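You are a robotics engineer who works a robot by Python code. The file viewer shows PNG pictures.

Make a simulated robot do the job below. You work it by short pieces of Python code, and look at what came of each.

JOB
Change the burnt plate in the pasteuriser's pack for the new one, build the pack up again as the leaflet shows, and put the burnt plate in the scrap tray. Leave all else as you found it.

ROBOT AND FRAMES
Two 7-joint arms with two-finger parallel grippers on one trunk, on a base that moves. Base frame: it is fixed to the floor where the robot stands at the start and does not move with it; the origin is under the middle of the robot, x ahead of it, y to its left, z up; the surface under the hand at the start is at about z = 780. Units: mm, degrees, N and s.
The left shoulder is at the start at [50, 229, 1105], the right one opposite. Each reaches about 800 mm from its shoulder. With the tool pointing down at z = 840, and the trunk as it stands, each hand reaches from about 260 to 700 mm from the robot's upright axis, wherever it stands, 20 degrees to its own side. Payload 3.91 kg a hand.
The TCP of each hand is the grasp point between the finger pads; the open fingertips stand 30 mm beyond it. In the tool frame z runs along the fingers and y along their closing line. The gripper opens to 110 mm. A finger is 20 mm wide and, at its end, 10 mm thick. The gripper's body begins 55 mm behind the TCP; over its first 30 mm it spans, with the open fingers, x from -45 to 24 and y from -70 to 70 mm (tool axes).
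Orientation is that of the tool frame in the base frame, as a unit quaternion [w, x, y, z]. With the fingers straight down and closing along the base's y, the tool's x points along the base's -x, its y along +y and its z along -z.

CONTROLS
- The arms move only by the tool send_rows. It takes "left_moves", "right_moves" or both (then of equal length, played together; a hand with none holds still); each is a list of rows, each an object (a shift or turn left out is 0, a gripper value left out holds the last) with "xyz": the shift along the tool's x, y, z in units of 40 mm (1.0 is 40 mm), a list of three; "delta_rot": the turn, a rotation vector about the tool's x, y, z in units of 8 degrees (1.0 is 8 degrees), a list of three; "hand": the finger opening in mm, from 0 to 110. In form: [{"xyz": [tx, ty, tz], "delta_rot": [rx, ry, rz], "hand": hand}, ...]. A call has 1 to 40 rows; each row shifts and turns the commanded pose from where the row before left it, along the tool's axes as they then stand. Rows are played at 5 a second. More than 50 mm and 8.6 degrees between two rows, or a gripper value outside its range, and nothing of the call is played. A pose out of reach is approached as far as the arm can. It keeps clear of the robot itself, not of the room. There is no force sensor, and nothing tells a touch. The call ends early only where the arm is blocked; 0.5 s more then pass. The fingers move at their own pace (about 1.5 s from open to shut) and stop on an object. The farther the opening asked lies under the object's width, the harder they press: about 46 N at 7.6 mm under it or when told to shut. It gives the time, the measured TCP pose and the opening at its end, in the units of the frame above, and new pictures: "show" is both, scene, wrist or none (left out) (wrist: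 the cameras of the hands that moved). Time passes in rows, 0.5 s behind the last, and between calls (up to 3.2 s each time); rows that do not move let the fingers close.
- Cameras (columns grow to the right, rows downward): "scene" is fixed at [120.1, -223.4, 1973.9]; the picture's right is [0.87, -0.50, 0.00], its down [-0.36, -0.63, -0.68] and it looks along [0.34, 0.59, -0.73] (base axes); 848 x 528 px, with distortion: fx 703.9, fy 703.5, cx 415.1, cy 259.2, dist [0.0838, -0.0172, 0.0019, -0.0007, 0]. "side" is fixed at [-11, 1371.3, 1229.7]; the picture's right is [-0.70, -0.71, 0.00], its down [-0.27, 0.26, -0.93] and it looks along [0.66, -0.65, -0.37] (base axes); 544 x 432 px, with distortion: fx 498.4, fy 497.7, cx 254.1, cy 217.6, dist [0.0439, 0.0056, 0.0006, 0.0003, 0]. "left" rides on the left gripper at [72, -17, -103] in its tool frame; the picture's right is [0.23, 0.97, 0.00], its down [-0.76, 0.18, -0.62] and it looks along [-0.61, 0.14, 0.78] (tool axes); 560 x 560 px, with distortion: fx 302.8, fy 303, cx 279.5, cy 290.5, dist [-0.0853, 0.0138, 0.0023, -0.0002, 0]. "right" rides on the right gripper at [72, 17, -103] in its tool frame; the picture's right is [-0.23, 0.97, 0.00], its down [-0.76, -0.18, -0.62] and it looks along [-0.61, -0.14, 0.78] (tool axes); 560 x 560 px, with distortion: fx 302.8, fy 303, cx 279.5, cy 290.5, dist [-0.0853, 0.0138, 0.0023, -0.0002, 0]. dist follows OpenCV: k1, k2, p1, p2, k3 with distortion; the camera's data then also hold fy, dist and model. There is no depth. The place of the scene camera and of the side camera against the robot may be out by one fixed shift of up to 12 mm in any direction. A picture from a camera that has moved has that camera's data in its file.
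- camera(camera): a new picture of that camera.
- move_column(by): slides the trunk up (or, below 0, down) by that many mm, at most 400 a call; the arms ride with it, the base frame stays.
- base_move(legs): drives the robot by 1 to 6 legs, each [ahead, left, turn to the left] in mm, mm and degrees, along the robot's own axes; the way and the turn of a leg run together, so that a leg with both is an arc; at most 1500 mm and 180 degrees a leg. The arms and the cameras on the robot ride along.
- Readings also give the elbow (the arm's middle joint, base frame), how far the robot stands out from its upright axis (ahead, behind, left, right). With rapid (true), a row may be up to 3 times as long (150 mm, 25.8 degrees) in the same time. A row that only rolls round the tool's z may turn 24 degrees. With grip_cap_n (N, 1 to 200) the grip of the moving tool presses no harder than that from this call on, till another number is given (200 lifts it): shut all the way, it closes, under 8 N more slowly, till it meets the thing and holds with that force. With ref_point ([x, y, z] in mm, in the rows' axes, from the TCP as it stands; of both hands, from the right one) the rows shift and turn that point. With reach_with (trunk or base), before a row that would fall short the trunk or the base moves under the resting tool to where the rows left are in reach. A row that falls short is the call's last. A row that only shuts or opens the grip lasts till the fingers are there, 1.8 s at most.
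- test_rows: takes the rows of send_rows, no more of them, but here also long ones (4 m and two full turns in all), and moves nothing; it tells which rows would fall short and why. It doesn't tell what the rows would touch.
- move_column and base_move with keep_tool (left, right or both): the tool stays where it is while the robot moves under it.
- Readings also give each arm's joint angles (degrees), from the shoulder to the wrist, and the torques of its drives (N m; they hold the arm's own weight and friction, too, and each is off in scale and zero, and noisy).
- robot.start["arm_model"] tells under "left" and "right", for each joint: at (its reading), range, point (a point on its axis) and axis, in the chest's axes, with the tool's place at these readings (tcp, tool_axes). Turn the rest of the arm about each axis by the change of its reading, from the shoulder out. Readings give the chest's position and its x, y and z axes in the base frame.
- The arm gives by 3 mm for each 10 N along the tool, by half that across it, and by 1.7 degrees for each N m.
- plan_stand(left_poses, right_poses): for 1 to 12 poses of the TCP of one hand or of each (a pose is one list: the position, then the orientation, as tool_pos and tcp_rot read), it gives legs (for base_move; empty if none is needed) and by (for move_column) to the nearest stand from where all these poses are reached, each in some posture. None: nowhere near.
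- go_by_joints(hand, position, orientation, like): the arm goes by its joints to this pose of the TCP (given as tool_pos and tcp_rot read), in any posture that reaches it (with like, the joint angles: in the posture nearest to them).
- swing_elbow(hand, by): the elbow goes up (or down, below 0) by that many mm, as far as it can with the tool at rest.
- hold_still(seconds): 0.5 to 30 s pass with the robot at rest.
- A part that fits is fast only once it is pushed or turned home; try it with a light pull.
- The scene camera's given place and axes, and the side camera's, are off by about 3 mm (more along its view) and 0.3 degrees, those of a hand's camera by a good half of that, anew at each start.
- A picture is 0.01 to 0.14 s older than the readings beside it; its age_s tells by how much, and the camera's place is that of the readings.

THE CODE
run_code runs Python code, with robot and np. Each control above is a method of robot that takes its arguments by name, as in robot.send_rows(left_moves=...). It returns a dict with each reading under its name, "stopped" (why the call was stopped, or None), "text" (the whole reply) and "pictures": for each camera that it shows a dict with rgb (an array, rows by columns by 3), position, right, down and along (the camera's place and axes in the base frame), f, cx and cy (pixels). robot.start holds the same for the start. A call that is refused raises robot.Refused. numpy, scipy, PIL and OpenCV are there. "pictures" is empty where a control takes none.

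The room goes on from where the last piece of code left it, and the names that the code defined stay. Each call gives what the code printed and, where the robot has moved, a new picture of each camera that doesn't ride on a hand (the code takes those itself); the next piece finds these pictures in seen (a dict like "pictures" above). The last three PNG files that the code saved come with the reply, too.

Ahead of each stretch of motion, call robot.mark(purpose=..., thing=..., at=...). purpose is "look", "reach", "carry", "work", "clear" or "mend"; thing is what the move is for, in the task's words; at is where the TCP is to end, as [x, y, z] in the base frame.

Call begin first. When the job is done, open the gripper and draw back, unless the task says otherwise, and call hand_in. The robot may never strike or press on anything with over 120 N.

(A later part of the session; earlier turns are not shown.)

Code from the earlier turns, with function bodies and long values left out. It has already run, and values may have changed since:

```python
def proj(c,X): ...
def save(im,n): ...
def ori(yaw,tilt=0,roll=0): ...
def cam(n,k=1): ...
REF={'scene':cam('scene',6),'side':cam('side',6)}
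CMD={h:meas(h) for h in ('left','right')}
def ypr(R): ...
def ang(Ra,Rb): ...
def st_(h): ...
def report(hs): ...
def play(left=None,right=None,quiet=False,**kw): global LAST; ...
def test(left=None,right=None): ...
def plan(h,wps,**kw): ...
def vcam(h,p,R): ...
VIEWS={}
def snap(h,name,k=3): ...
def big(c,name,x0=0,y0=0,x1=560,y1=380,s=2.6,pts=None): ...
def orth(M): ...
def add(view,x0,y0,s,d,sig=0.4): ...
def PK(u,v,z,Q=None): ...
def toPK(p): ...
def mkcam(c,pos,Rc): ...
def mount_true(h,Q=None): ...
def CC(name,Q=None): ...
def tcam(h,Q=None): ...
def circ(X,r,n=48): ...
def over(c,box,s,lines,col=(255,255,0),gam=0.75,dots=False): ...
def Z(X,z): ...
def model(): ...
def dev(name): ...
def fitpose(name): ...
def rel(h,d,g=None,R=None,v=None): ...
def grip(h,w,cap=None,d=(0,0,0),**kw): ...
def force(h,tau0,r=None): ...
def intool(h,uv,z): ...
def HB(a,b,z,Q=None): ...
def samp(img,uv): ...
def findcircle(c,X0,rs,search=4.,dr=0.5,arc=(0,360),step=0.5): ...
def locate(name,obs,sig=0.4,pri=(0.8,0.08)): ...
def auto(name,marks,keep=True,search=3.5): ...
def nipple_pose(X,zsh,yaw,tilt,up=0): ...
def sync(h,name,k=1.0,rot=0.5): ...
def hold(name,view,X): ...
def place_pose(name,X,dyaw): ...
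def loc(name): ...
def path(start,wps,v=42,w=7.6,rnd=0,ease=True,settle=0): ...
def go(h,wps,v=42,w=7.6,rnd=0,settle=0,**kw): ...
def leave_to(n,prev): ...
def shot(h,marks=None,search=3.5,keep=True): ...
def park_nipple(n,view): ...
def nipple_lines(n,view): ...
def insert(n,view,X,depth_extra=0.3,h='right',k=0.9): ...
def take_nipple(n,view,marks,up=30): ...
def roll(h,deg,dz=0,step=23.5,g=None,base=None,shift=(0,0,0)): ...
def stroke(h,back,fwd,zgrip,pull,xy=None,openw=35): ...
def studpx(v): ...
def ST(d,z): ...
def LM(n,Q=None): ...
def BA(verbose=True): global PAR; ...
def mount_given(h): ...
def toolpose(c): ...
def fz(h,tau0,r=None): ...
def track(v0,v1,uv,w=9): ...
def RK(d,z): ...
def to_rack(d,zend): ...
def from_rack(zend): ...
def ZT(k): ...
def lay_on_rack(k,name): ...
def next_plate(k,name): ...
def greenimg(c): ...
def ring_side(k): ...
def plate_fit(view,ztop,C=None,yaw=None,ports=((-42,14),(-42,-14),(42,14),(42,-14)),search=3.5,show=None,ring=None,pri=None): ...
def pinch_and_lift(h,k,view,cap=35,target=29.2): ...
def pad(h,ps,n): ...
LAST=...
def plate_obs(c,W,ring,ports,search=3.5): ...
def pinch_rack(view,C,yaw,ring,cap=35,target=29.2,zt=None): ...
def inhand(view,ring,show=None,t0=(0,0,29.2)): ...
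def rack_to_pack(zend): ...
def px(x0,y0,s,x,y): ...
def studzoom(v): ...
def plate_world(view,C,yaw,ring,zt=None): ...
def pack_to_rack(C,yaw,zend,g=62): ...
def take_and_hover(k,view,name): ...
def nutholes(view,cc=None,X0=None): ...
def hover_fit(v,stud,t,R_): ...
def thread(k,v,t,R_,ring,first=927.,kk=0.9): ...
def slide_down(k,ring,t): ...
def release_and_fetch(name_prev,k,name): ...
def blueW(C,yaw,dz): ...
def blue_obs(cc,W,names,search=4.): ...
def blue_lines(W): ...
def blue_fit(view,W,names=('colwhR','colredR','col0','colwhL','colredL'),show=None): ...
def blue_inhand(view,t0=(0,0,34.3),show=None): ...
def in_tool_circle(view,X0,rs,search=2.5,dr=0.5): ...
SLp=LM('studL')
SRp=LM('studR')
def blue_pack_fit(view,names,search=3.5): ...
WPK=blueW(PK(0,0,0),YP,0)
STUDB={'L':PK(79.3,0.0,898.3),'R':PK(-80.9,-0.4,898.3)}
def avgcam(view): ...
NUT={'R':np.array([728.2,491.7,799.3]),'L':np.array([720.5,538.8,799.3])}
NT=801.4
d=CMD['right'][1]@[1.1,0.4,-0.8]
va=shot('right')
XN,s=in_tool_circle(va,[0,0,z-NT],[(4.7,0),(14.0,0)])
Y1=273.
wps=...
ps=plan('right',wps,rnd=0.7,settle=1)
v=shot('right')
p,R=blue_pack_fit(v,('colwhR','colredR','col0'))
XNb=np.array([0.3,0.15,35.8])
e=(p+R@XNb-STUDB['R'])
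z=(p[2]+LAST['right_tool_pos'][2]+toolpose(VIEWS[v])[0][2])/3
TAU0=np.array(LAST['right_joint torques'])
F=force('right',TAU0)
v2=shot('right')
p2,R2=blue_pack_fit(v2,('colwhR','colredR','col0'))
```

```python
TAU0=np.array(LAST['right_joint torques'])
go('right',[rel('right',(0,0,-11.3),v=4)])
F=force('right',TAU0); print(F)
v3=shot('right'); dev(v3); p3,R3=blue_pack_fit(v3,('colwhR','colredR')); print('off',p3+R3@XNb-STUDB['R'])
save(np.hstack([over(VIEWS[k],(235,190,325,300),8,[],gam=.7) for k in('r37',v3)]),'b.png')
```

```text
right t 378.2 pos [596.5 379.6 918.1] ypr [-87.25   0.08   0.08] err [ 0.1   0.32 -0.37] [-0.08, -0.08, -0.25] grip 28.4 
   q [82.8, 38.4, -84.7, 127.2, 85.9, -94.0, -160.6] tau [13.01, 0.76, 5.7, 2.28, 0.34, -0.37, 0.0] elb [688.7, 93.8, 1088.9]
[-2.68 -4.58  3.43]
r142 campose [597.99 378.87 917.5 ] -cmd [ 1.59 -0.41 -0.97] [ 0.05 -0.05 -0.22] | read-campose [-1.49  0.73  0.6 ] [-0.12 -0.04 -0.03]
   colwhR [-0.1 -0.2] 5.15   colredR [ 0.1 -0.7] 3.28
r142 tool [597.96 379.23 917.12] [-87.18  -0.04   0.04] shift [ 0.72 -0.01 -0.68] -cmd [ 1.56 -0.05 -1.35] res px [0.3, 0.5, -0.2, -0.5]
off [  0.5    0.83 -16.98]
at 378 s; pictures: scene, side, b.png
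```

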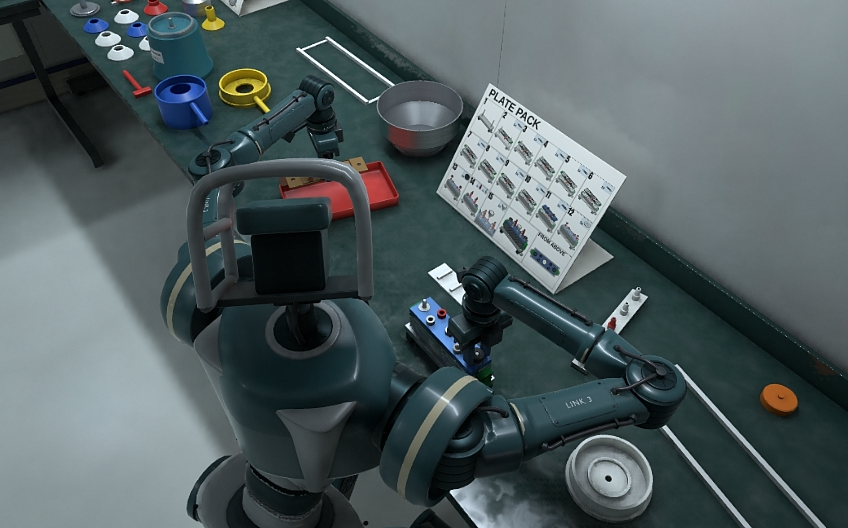

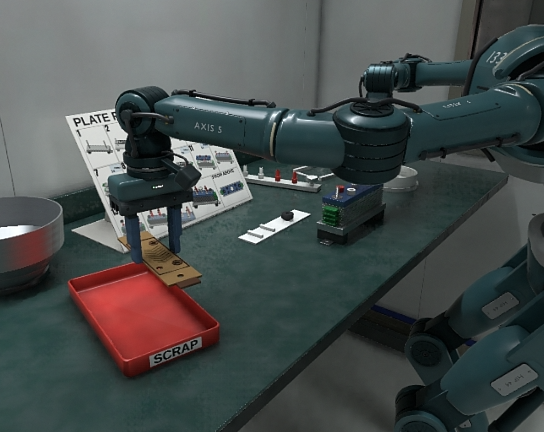

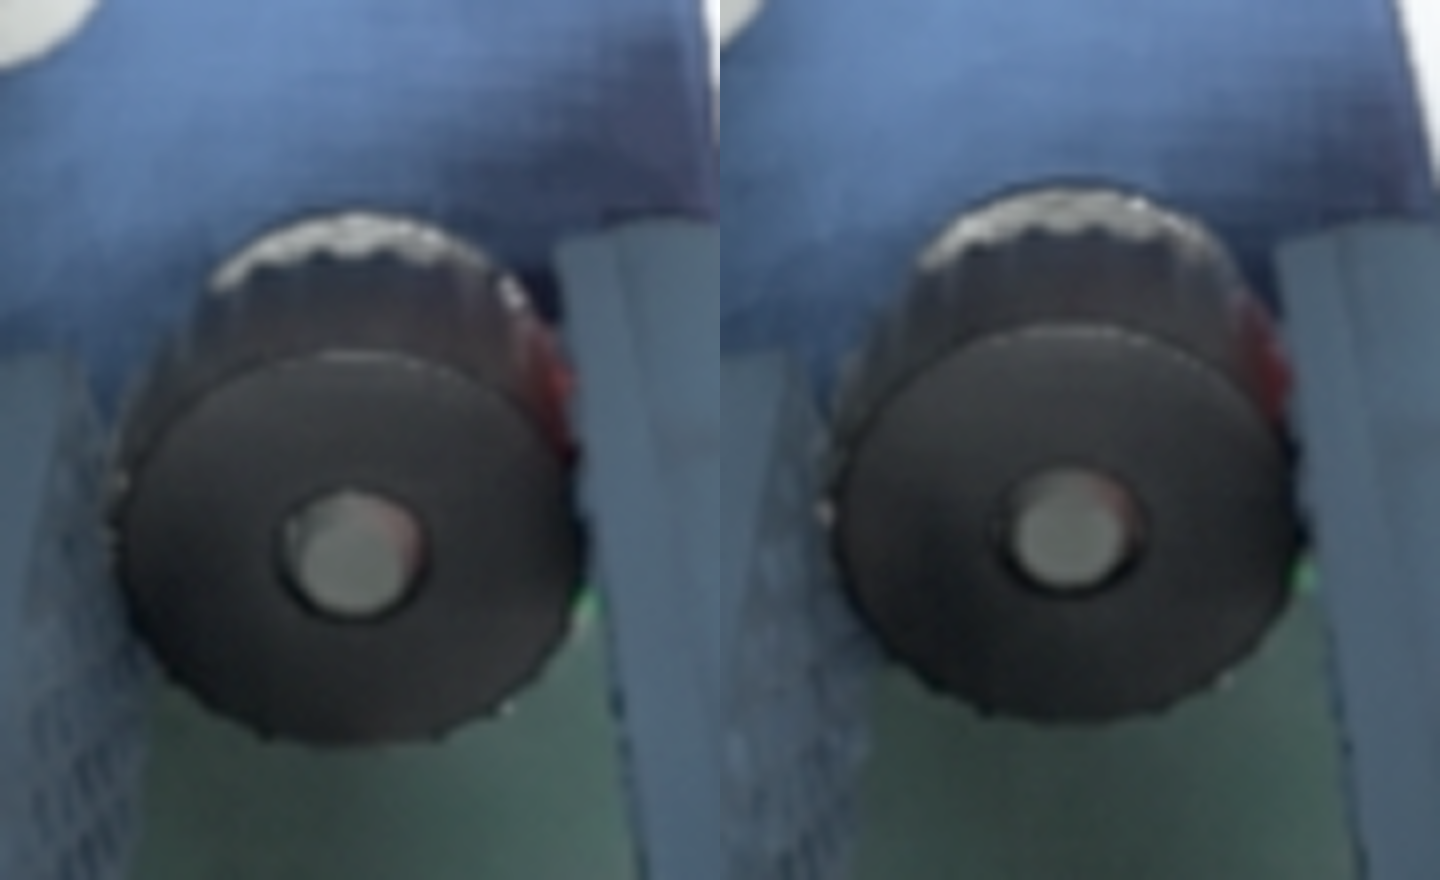

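```python
robot.mark(purpose='work',thing='nut',at=list(Z(SRp,912.5)))
ps=roll('right',-325,dz=-2.6,shift=(0.4,0.6,0)); test(right=ps)
try:
    play(right=ps)
except robot.Refused as ex:
    print('refused',ex)
print(force('right',TAU0))
v4=shot('right'); dev(v4)
save(np.hstack([over(VIEWS[k],(235,190,325,300),8,[],gam=.7) for k in(v3,v4)]),'b.png')
```

```text
right 15 every row is in reach
right t 381.6 pos [596.7 379.8 915.9] ypr [-52.31  -0.05   0.1 ] err [-0.1  -0.08  0.03] [0.1, -0.05, -0.31] grip 28.3 
   q [74.6, 37.3, -76.2, 127.1, 82.8, -100.7, 163.9] tau [11.93, -0.59, 5.98, 2.4, 0.74, 0.03, -0.06] elb [686.0, 97.4, 1053.5]
[-5.18 -1.54  1.88]
r143 campose [598.85 379.77 916.9 ] -cmd [ 2.04 -0.11  1.03] [-0.07  0.1  -0.34] | read-campose [-2.15  0.03 -1.  ] [ 0.18 -0.15  0.03]
at 382 s; pictures: scene, side, b.png
```

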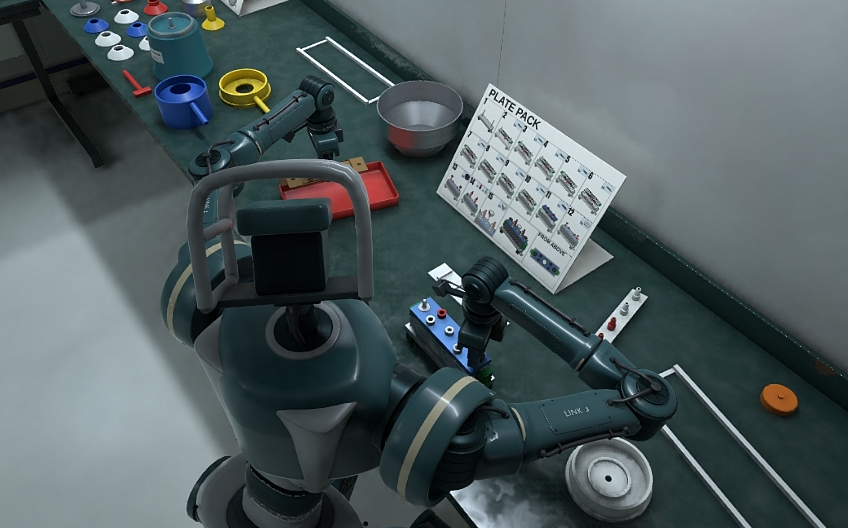

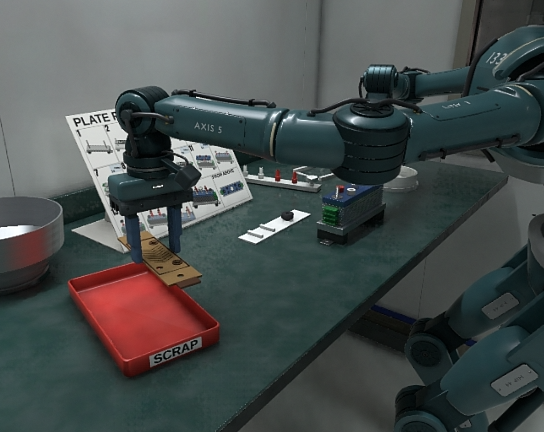

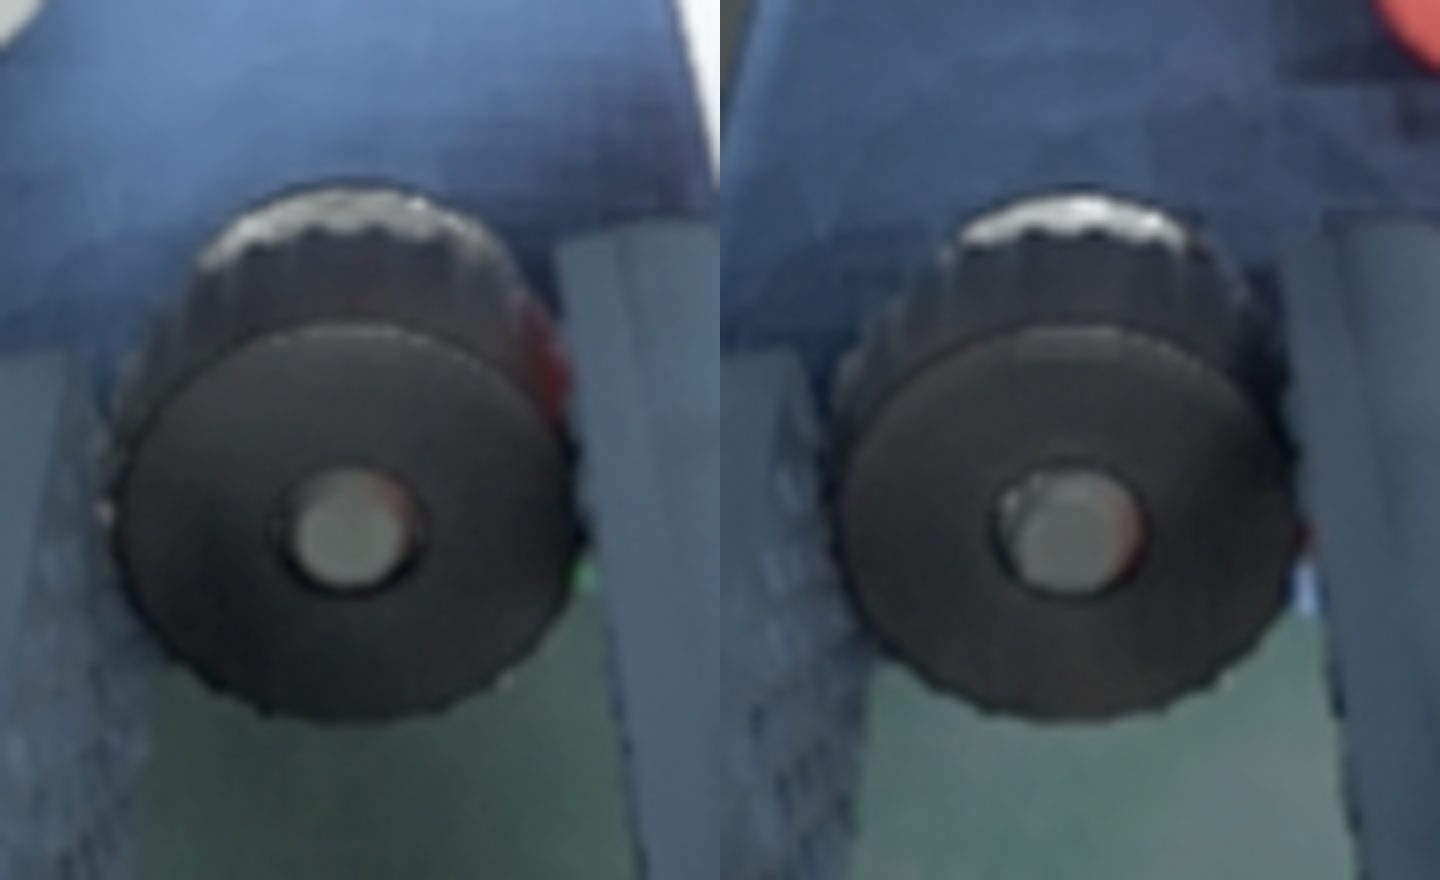

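```python
def screw(deg_back=325,deg=-325,shift=(0,0,0),openw=34,dzback=0.):
    p0,R0,g0=st_('right'); ps=[(p0,R0,openw)]
    ps+=roll('right',deg_back,base=ps[-1],dz=dzback,shift=shift); ps+=[(ps[-1][0],ps[-1][1],0.)]
    ps+=roll('right',deg,dz=1.25*deg/360,base=ps[-1])
    return ps
NV_=[v4]
for i in range(3):
    play(right=screw(shift=(0.6,0.1,0) if i==0 else (0,0,0)))
    print(force('right',TAU0)); NV_.append(shot('right'))
    if abs(LAST['right_joint torques'][6])>0.35: break
save(np.hstack([over(VIEWS[k],(245,200,315,290),5,[],gam=.7) for k in NV_+['r32']]),'b.png')
```

```text
right t 389.7 pos [597.6 379.6 912.5] ypr [-52.36   0.05  -0.1 ] err [ 0.2  -0.38 -2.24] [-0.1, 0.05, -0.36] grip 27.9 
   q [74.3, 37.3, -76.2, 127.1, 82.4, -100.8, 163.9] tau [11.64, -0.53, 5.58, 1.38, 0.28, 0.46, -0.04] elb [684.9, 95.8, 1049.7]
[-2.74  1.21 -1.78]
right t 397.5 pos [597.1 379.1 913.1] ypr [-51.85   0.11   0.31] err [-0.3  -0.88 -0.51] [0.11, -0.31, 0.15] grip 28.1 
   q [73.4, 37.3, -75.8, 127.1, 81.5, -101.1, 163.4] tau [12.34, -0.77, 5.85, 2.03, 0.46, 0.66, 0.03] elb [685.7, 98.0, 1050.4]
[-4.14  0.68  1.04]
right t 405.2 pos [596.4 380.9 911.1] ypr [-52.05  -0.26   0.  ] err [-1.    0.92 -1.39] [0.2, 0.16, -0.05] grip 28.3 
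   q [74.1, 37.4, -76.4, 127.1, 82.2, -100.2, 163.6] tau [13.55, 1.91, 6.53, 1.74, 0.12, -0.96, 0.11] elb [687.5, 96.9, 1051.0]
[-0.18 -6.67  5.49]
at 405 s; pictures: scene, side, b.png
```

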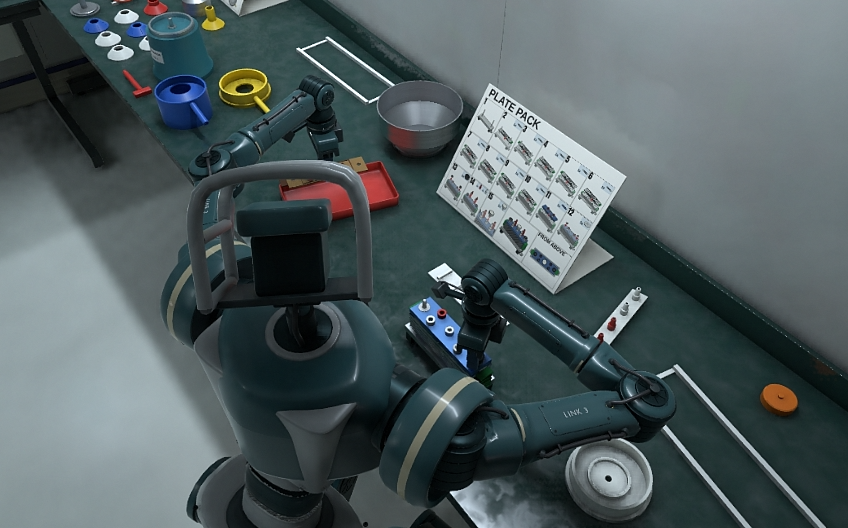

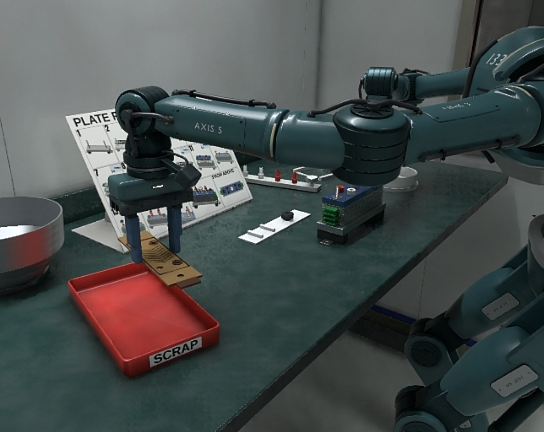

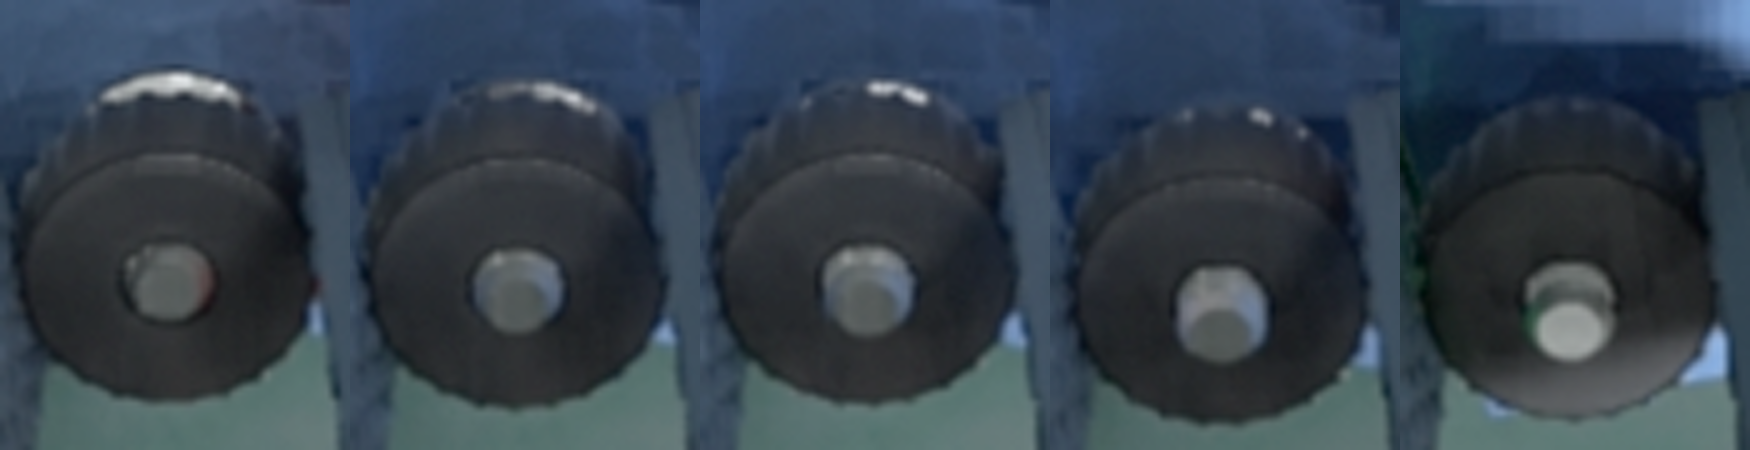

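```python
play(right=screw(deg=-170,dzback=0.8))
print(force('right',TAU0)); NV_=[shot('right')]; tot=170
while abs(LAST['right_joint torques'][6])<0.4 and tot<320:
    st=min(52,325-tot); play(right=roll('right',-st,dz=-1.25*st/360)); tot+=st; NV_.append(shot('right'))
print(tot)
save(np.hstack([over(VIEWS[k],(245,200,315,290),5,[],gam=.7) for k in NV_+['r32']]),'b.png')
```

```text
right t 411.6 pos [597.7 380.3 912.6] ypr [103.97   0.23  -0.11] err [ 0.3   0.32 -0.1 ] [0.25, -0.05, 0.97] grip 28.8 
   q [79.1, 38.0, -81.7, 127.2, 83.8, -96.2, 8.1] tau [12.05, 0.01, 6.36, 1.91, 0.71, -0.3, 0.48] elb [690.8, 96.5, 1071.7]
[-3.53 -2.26  2.19]
170
at 412 s; pictures: scene, side, b.png
```

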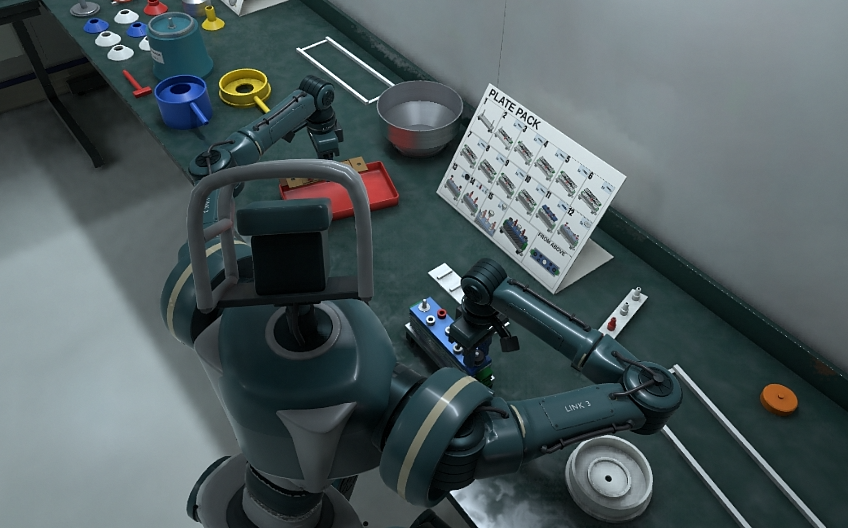

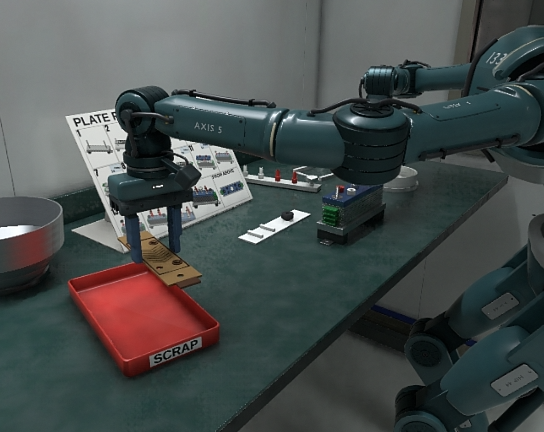

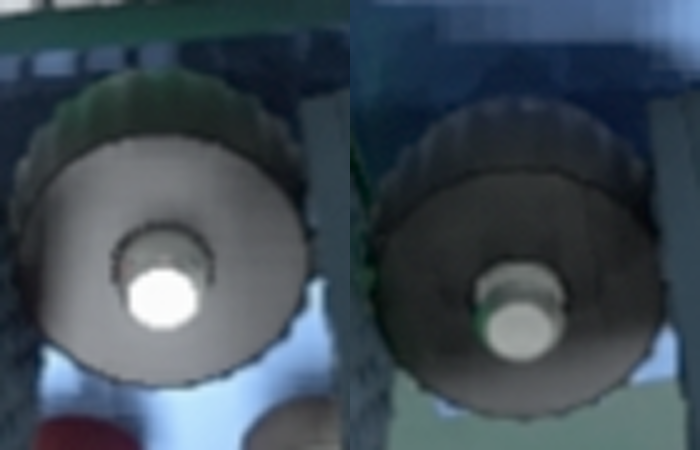

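```python
v5=NV_[-1]
play(right=roll('right',-22,step=12))
v6=shot('right')
save(np.hstack([over(VIEWS[k],(240,200,320,290),9,[],gam=.6) for k in(v5,v6)]),'b.png')
```

```text
right t 412.4 pos [597.5 379.5 913. ] ypr [82.3   0.17 -0.15] err [ 0.1  -0.48  0.3 ] [0.15, -0.17, 1.3] grip 28.1 
   q [78.1, 38.0, -80.7, 127.2, 83.4, -97.1, 29.8] tau [11.63, 1.08, 6.51, 2.21, 0.72, -0.02, 0.49] elb [689.9, 94.2, 1067.6]
at 412 s; pictures: scene, side, b.png
```

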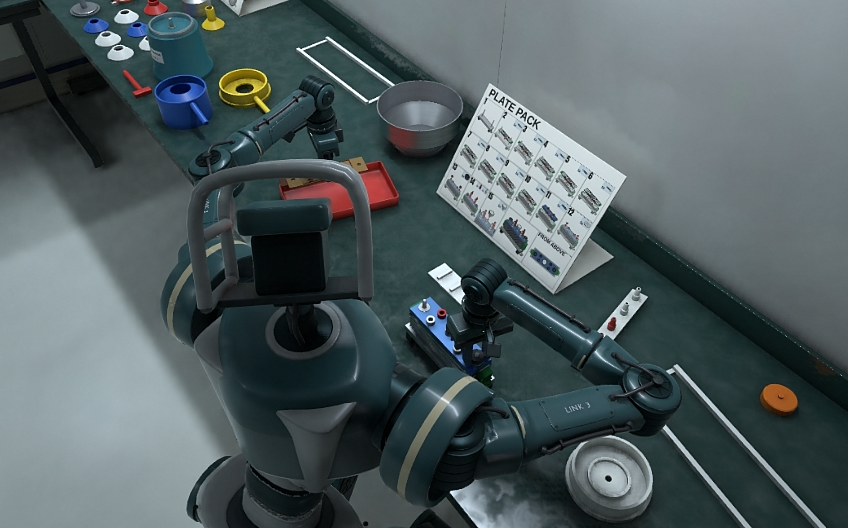

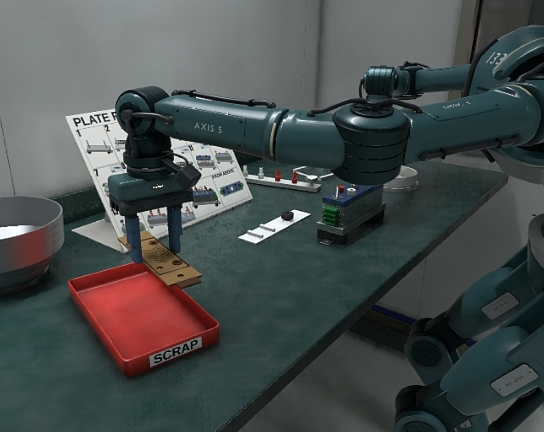

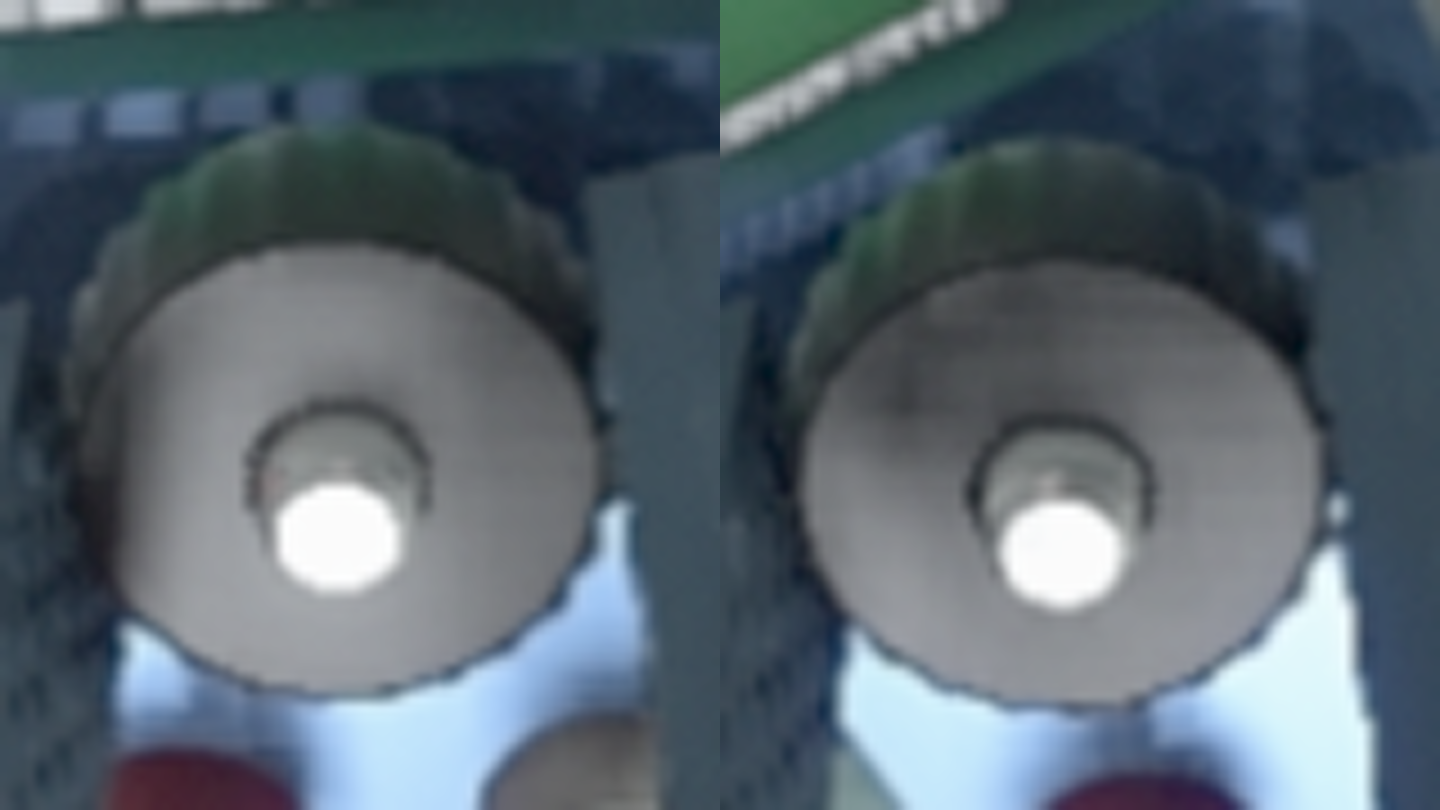

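```python
robot.mark(purpose='clear',thing='nut',at=list(Z(SRp,944)))
grip('right',34,quiet=True)
NUT['L']=np.array([719.5,537.7,801.4])
robot.mark(purpose='reach',thing='second nut',at=list(Z(NUT['L'],819.5)))
RN=ori(168)
wps=[(Z(CMD['right'][0],925),None,None,10),(Z(CMD['right'][0],944),ori(86),36,20),(PK(10,75,932),ori(128),38),(Z(NUT['L'],880),ori(162),38),(Z(NUT['L'],843),RN,38,20)]
ps=plan('right',wps,rnd=0.7,settle=1); test(right=ps); play(right=ps)
v=shot('right'); dev(v); c=CC(v)
save(over(c,(150,100,420,340),4,[circ(NUT['L'],r,16) for r in(14.3,4.6)],dots=True,gam=.8),'a.png')
cs=cam('scene',4); save(np.hstack([over(cs,(400,290,505,395),7,[]),over(REF['scene'],(400,290,505,395),7,[])]),'c.png')
```

```text
right 17 every row is in reach
right t 416.7 pos [717.5 536.8 842.7] ypr [167.83  -0.01   0.11] err [-2.  -0.9 -0.3] [-0.11, 0.01, -0.17] grip 37.0 
   q [76.8, 10.8, -86.9, 73.2, 77.5, -87.0, -81.6] tau [19.01, 0.09, 6.44, 1.83, 0.02, 0.01, -0.06] elb [681.7, 239.8, 1050.0]
r149 campose [716.59 537.78 841.56] -cmd [-2.91  0.08 -1.44] [-0.08  0.12  0.05] | read-campose [ 0.91 -0.98  1.14] [-0.03 -0.11 -0.22]
at 417 s; pictures: scene, side, a.png, c.png
```

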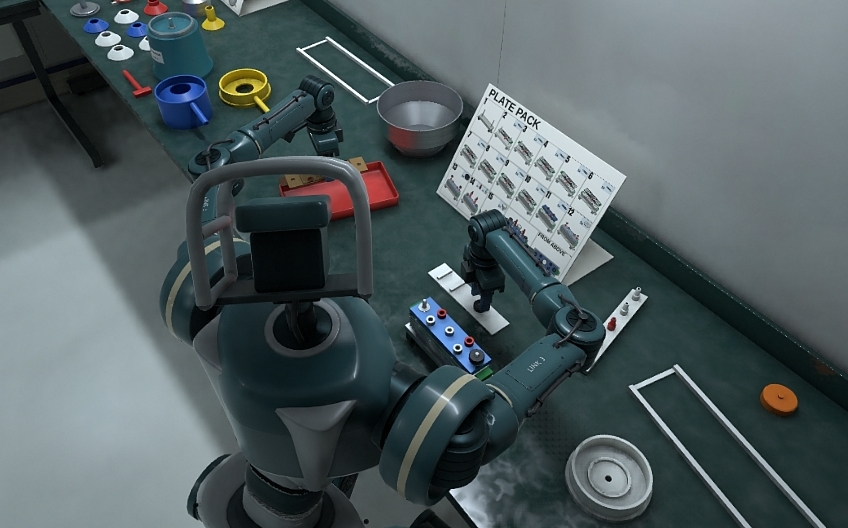

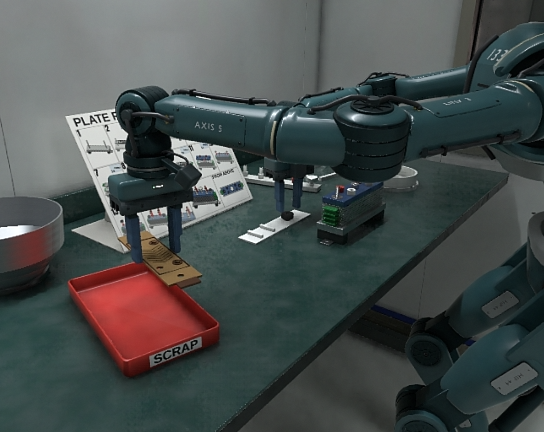

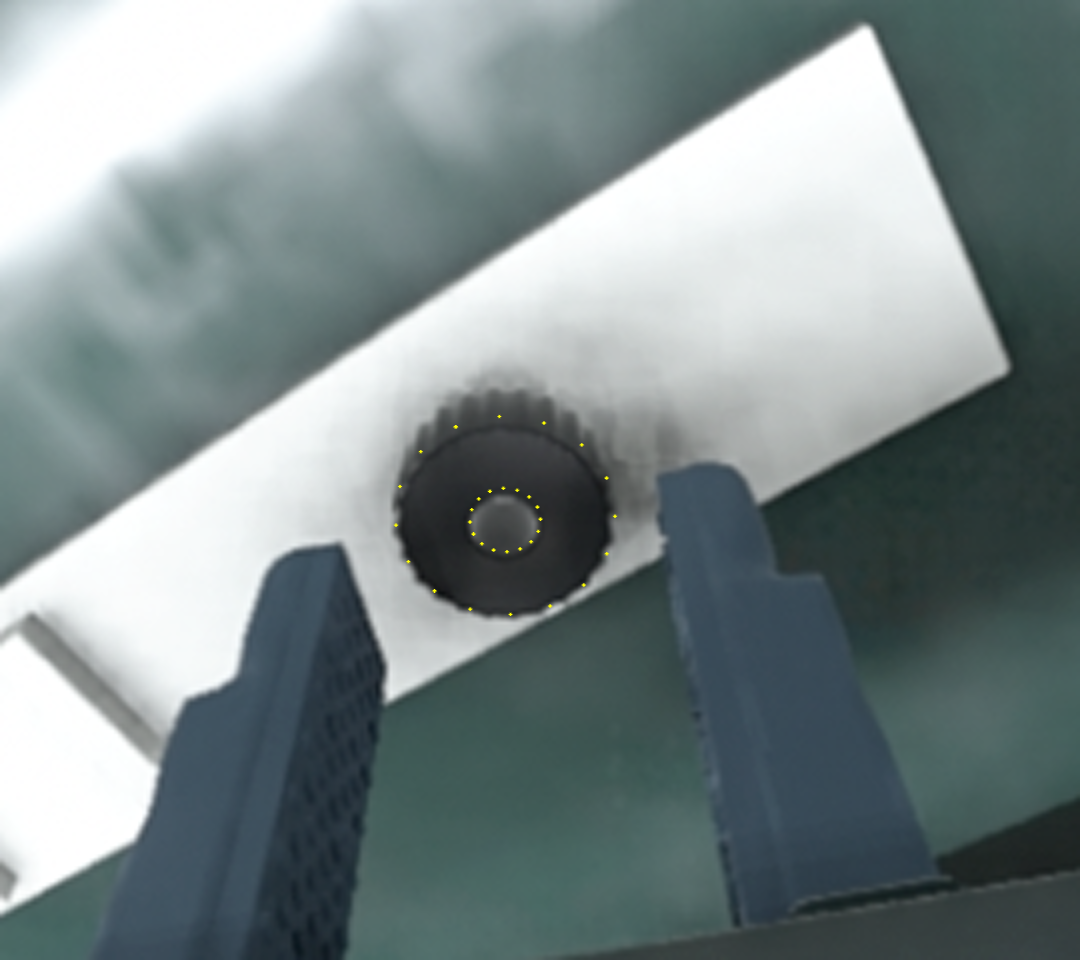

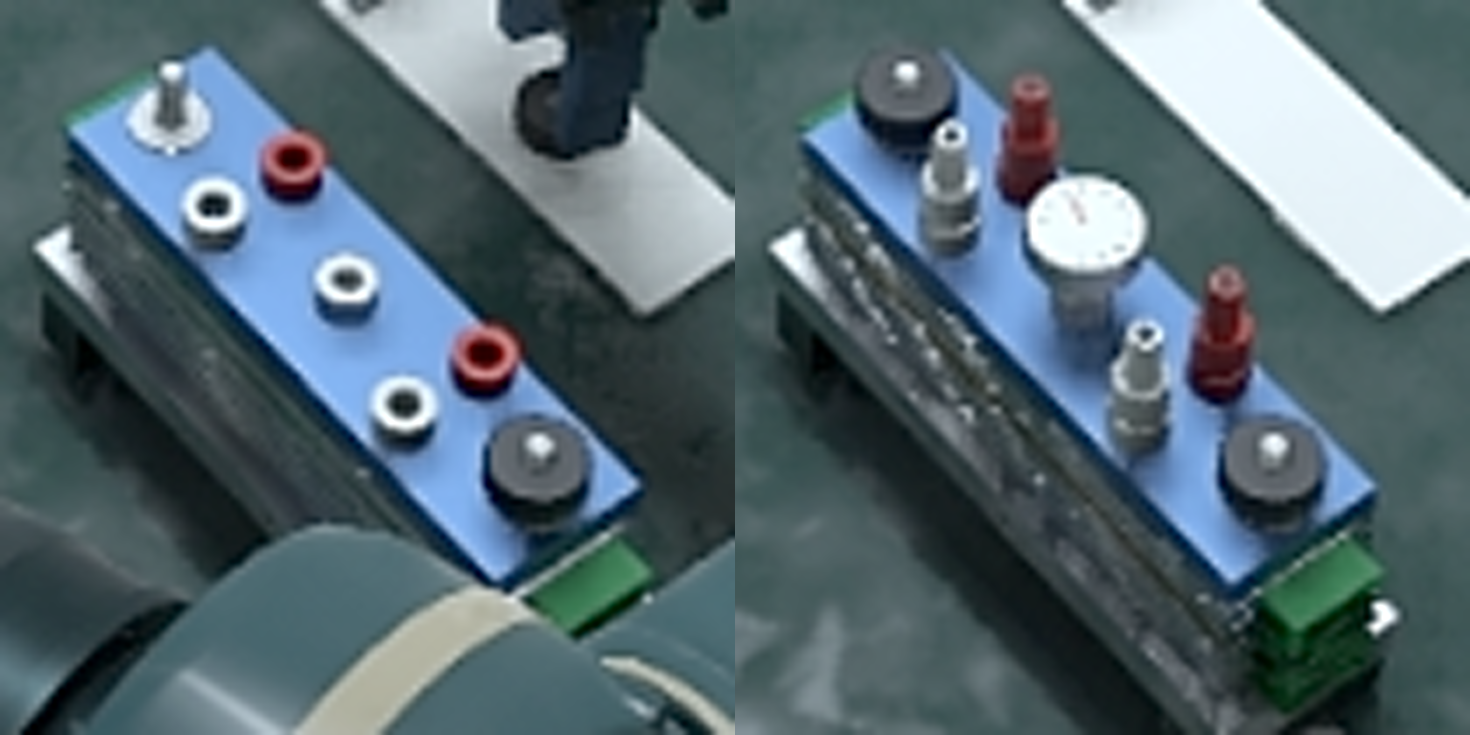

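```python
z=(LAST['right_tool_pos'][2]+toolpose(VIEWS[v])[0][2])/2
X,s=in_tool_circle(v,intool('right',px(150,100,4,505,525),z-NT),[(4.6,0),(13.8,0)]); print(X,s)
d=CMD['right'][1]@[X[0],X[1],0]
go('right',[rel('right',(d[0]*.7,d[1]*.7,-8),v=7),rel('right',(d[0]*.8,d[1]*.8,819.8-z),v=7)])
v=shot('right'); dev(v)
z=(LAST['right_tool_pos'][2]+toolpose(VIEWS[v])[0][2]+819.8)/3
X,s=in_tool_circle(v,[0,0,z-NT],[(4.7,0),(14.0,0)]); print(X,s)
assert np.abs(X[:2]).max()<2.4
d=CMD['right'][1]@[X[0],X[1],0] if np.linalg.norm(X[:2])>0.6 else (0,0,0)
grip('right',0,200,d=d)
va=shot('right'); z=(LAST['right_tool_pos'][2]+toolpose(VIEWS[va])[0][2]+3*z)/5
XN,s=in_tool_circle(va,[0,0,z-NT],[(4.7,0),(14.0,0)]); print(XN,s)
assert 26<LAST['right_grip_width']<31
robot.mark(purpose='carry',thing='second nut',at=list(Z(SLp,917)))
wps=[rel('right',(0,0,10),v=8),(CMD['right'][0]+[-3,0,60],ori(178),None,25),(PK(88,75,940),ori(222)),(Z(SLp,952)+[5,0,0],ori(262)),(Z(SLp,947),ori(Y1)),(Z(SLp,939),ori(Y1),None,8)]
ps=plan('right',wps,rnd=0.7,settle=1); test(right=ps); play(right=ps)
v=shot('right'); dev(v)
corn=[PK(s1*95,s2*26,874.5) for s1 in(-1,1) for s2 in(-1,1)]
save(over(CC(v),(150,100,420,350),4,blue_lines(WPK)+[circ(STUDB['L'],3,12),circ(Z(STUDB['L'],877),12,24)]+[[a] for a in corn],dots=True,gam=.8),'a.png')
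save(np.hstack([over(VIEWS[k],(235,190,325,300),8,[],gam=.7) for k in(va,v)]),'b.png')
```

```text
[ 1.94 -1.01 40.73] 4.168087005615234
right t 418.0 pos [720.8 537.6 819.6] ypr [167.71  -0.01   0.11] err [-0.38 -0.56 -1.07] [-0.11, 0.01, -0.29] grip 37.0 
   q [74.8, 10.1, -87.8, 70.7, 76.1, -84.8, -82.9] tau [19.38, -0.27, 6.81, 2.53, 0.13, 0.06, -0.05] elb [675.8, 242.2, 1044.0]
r150 campose [720.13 538.22 820.22] -cmd [-1.05  0.06 -0.45] [-0.09  0.08 -0.09] | read-campose [ 0.67 -0.62 -0.62] [-0.02 -0.07 -0.2 ]
[-1.6   0.4  18.47] 3.9173359870910645
right t 418.7 pos [719.  537.8 820.4] ypr [167.71  -0.01   0.11] err [-0.53 -0.31 -0.27] [-0.11, 0.01, -0.29] grip 28.5 
   q [74.8, 10.1, -87.7, 71.1, 76.1, -85.0, -82.6] tau [19.53, -0.91, 6.39, 1.47, 0.13, -0.05, -0.13] elb [674.6, 241.4, 1045.7]
[ 0.5   0.1  18.65] 3.864396572113037
right 20 every row is in reach
right t 422.8 pos [579.  536.3 939.1] ypr [-86.76  -0.08  -0.08] err [ 0.3  -2.21  0.1 ] [0.08, 0.08, 0.24] grip 28.5 
   q [86.4, 8.4, -84.3, 98.8, 87.3, -95.6, -159.1] tau [16.29, 0.51, 7.46, 1.06, 0.06, -0.03, 0.0] elb [682.3, 256.4, 1099.1]
r152 campose [578.43 537.44 938.39] -cmd [-0.28 -1.07 -0.61] [0.   0.09 0.01] | read-campose [ 0.57 -1.14  0.71] [ 0.08 -0.01  0.23]
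at 423 s; pictures: scene, side, a.png, b.png
```

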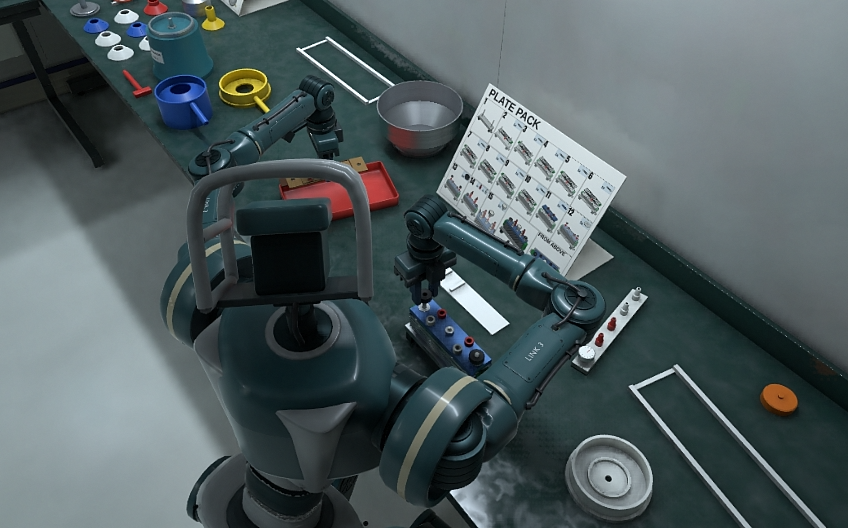

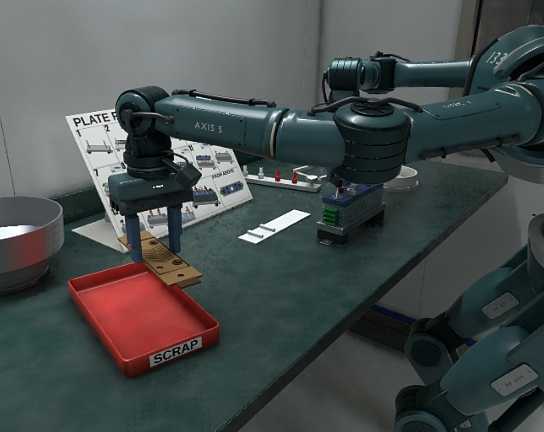

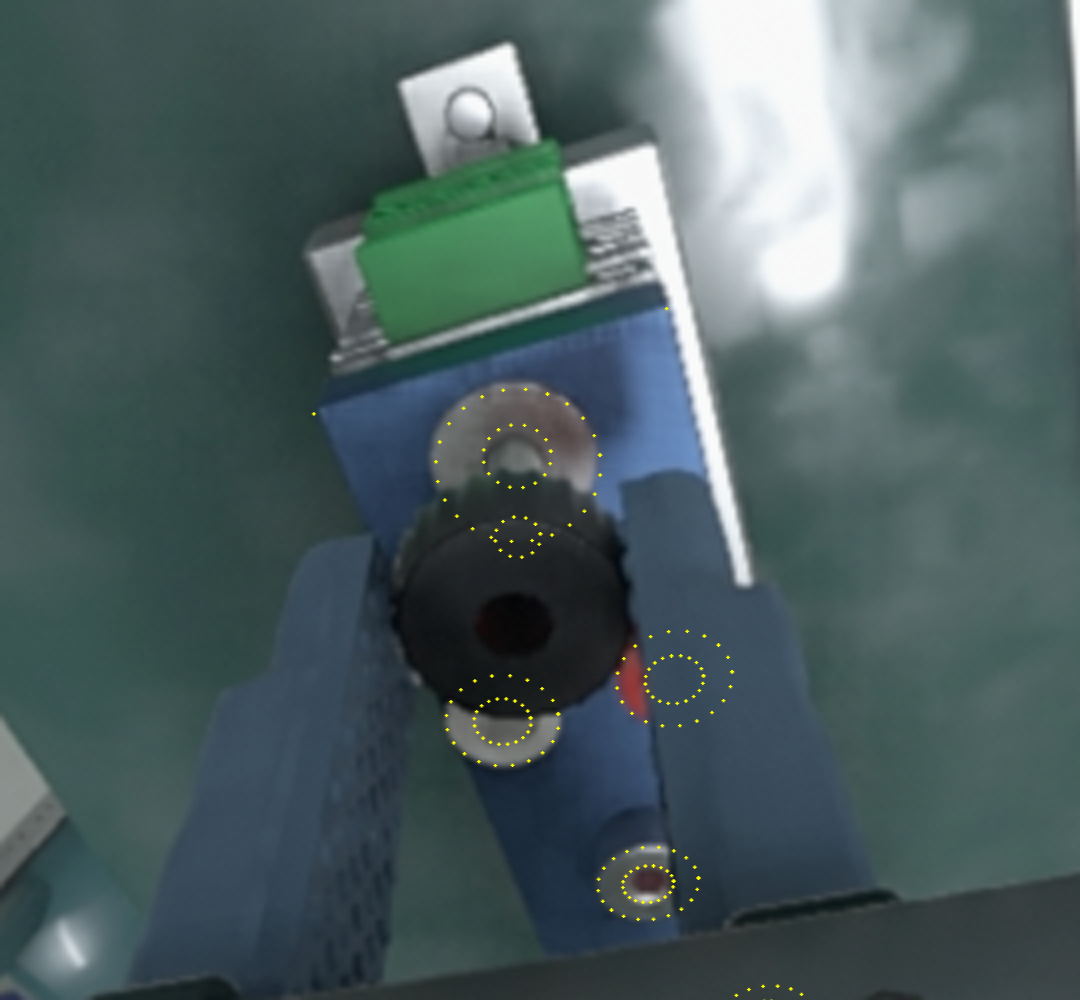

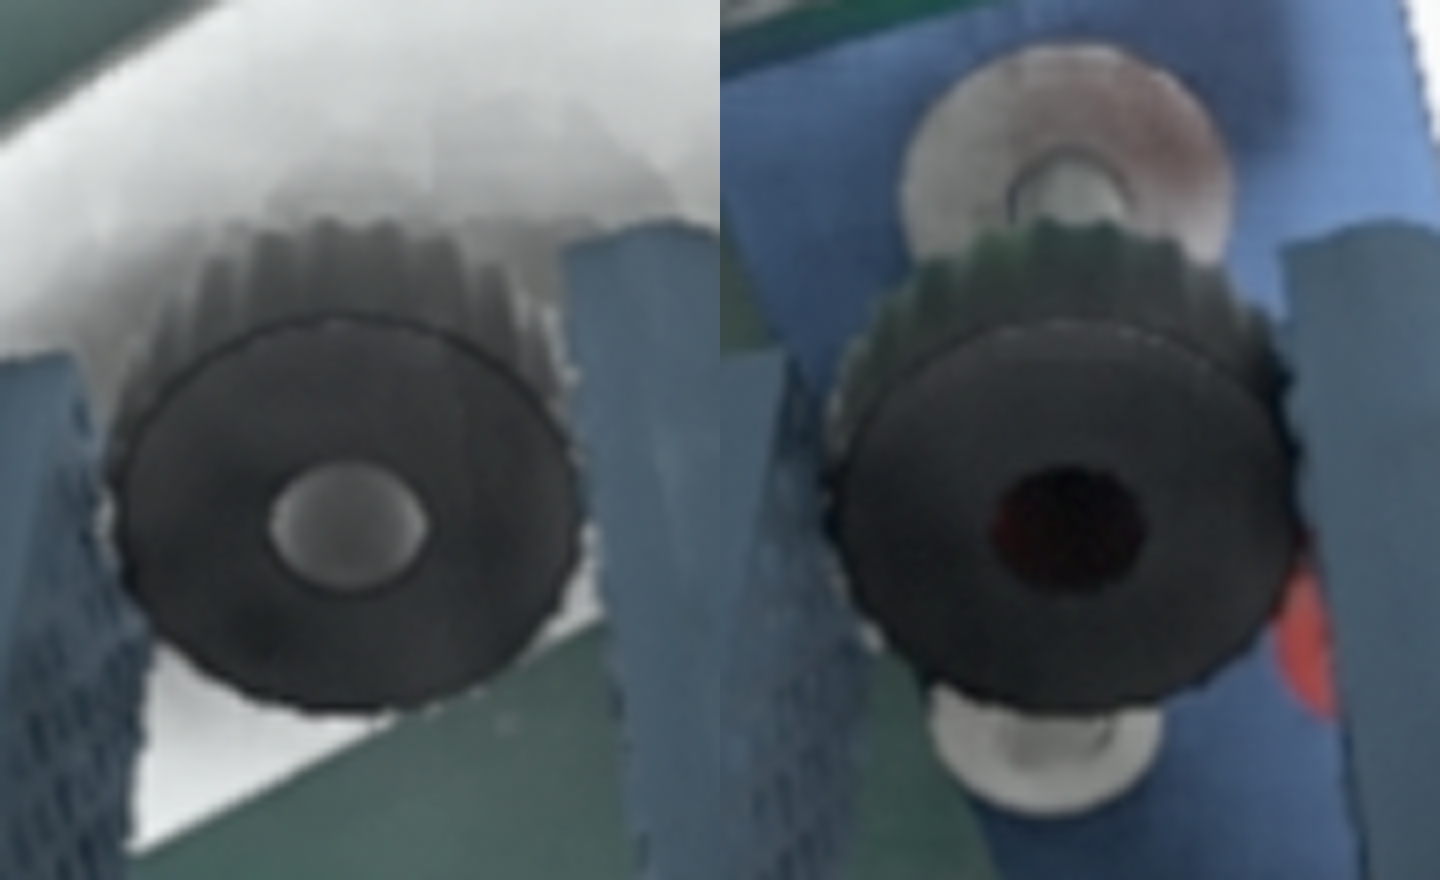

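```python
cc=CC(v); Xc,s=findcircle(cc,LM('colwhL'),[(9,0)],2.5,arc=(215,340)); print(Xc-LM('colwhL'),s)
obs=[(Z(STUDB['L'],877),px(235,190,8,349,203))]*2+[(PK(95,-26,874.5),px(150,100,4,319,406)),(PK(95,26,874.5),px(150,100,4,668,307)),(LM('colwhL'),proj(cc,Xc)[0])]
p,R=locate(v,obs,sig=0.6,pri=(0.8,0.08))
XNb=np.array([0.4,0.1,36.4]); e=(p+R@XNb-STUDB['L']); print('off',e)
z=(p[2]+LAST['right_tool_pos'][2]+toolpose(VIEWS[v])[0][2])/3
assert np.abs(e[:2]).max()<2.5
TAU0=np.array(LAST['right_joint torques'])
go('right',[rel('right',(-0.85*e[0],-0.85*e[1],936-z),v=3),rel('right',(-0.85*e[0],-0.85*e[1],929.5-z),v=3.5)])
F=force('right',TAU0); print(F)
v2=shot('right'); dev(v2)
if F[2]>-3:
    z=(LAST['right_tool_pos'][2]+toolpose(VIEWS[v2])[0][2])/2
    go('right',[rel('right',(0,0,917.3-z),v=4)]); print(force('right',TAU0))
v3=shot('right'); dev(v3)
save(np.hstack([over(VIEWS[k],(235,190,325,300),8,[],gam=.7) for k in(v2,v3)]),'b.png')
```

```text
[ 0.1 -0.2  0. ] 2.2819387912750244
r152 tool [578.34 536.91 938.78] [-86.97  -0.01  -0.11] shift [-0.38  0.04  0.03] -cmd [-0.37 -1.6  -0.22] res px [0.9, 0.5, 0.9, 0.5, -1.4, 0.7, -0.5, -0.9, -0.2, -1.2]
off [-0.46 -0.35  4.08]
right t 423.8 pos [579.6 538.2 929.2] ypr [-86.92  -0.25  -0.07] err [ 0.51 -0.61 -0.54] [0.24, 0.09, 0.08] grip 28.5 
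   q [85.5, 8.5, -85.0, 98.7, 86.2, -94.7, -159.2] tau [16.21, 0.97, 6.97, 0.94, 0.18, -0.36, -0.12] elb [678.1, 250.3, 1094.0]
[ 0.55 -1.48 -0.45]
r153 campose [578.4  537.09 929.52] -cmd [-0.69 -1.72 -0.22] [ 0.2  -0.    0.01] | read-campose [ 1.2   1.11 -0.32] [0.05 0.09 0.07]
right t 425.0 pos [577.9 538.5 917.7] ypr [-87.08  -0.08   0.08] err [-1.19 -0.31  0.02] [0.08, -0.08, -0.08] grip 28.5 
   q [84.5, 8.2, -86.0, 98.3, 85.0, -94.0, -159.2] tau [14.09, -1.62, 6.74, 1.8, 0.44, 0.45, -0.14] elb [681.8, 252.9, 1090.0]
[-4.17  2.61 -4.48]
r154 campose [579.39 538.72 918.21] -cmd [ 0.3  -0.09  0.53] [ 0.03 -0.08 -0.1 ] | read-campose [-1.49 -0.22 -0.51] [0.05 0.   0.02]
at 425 s; pictures: scene, side, b.png
```

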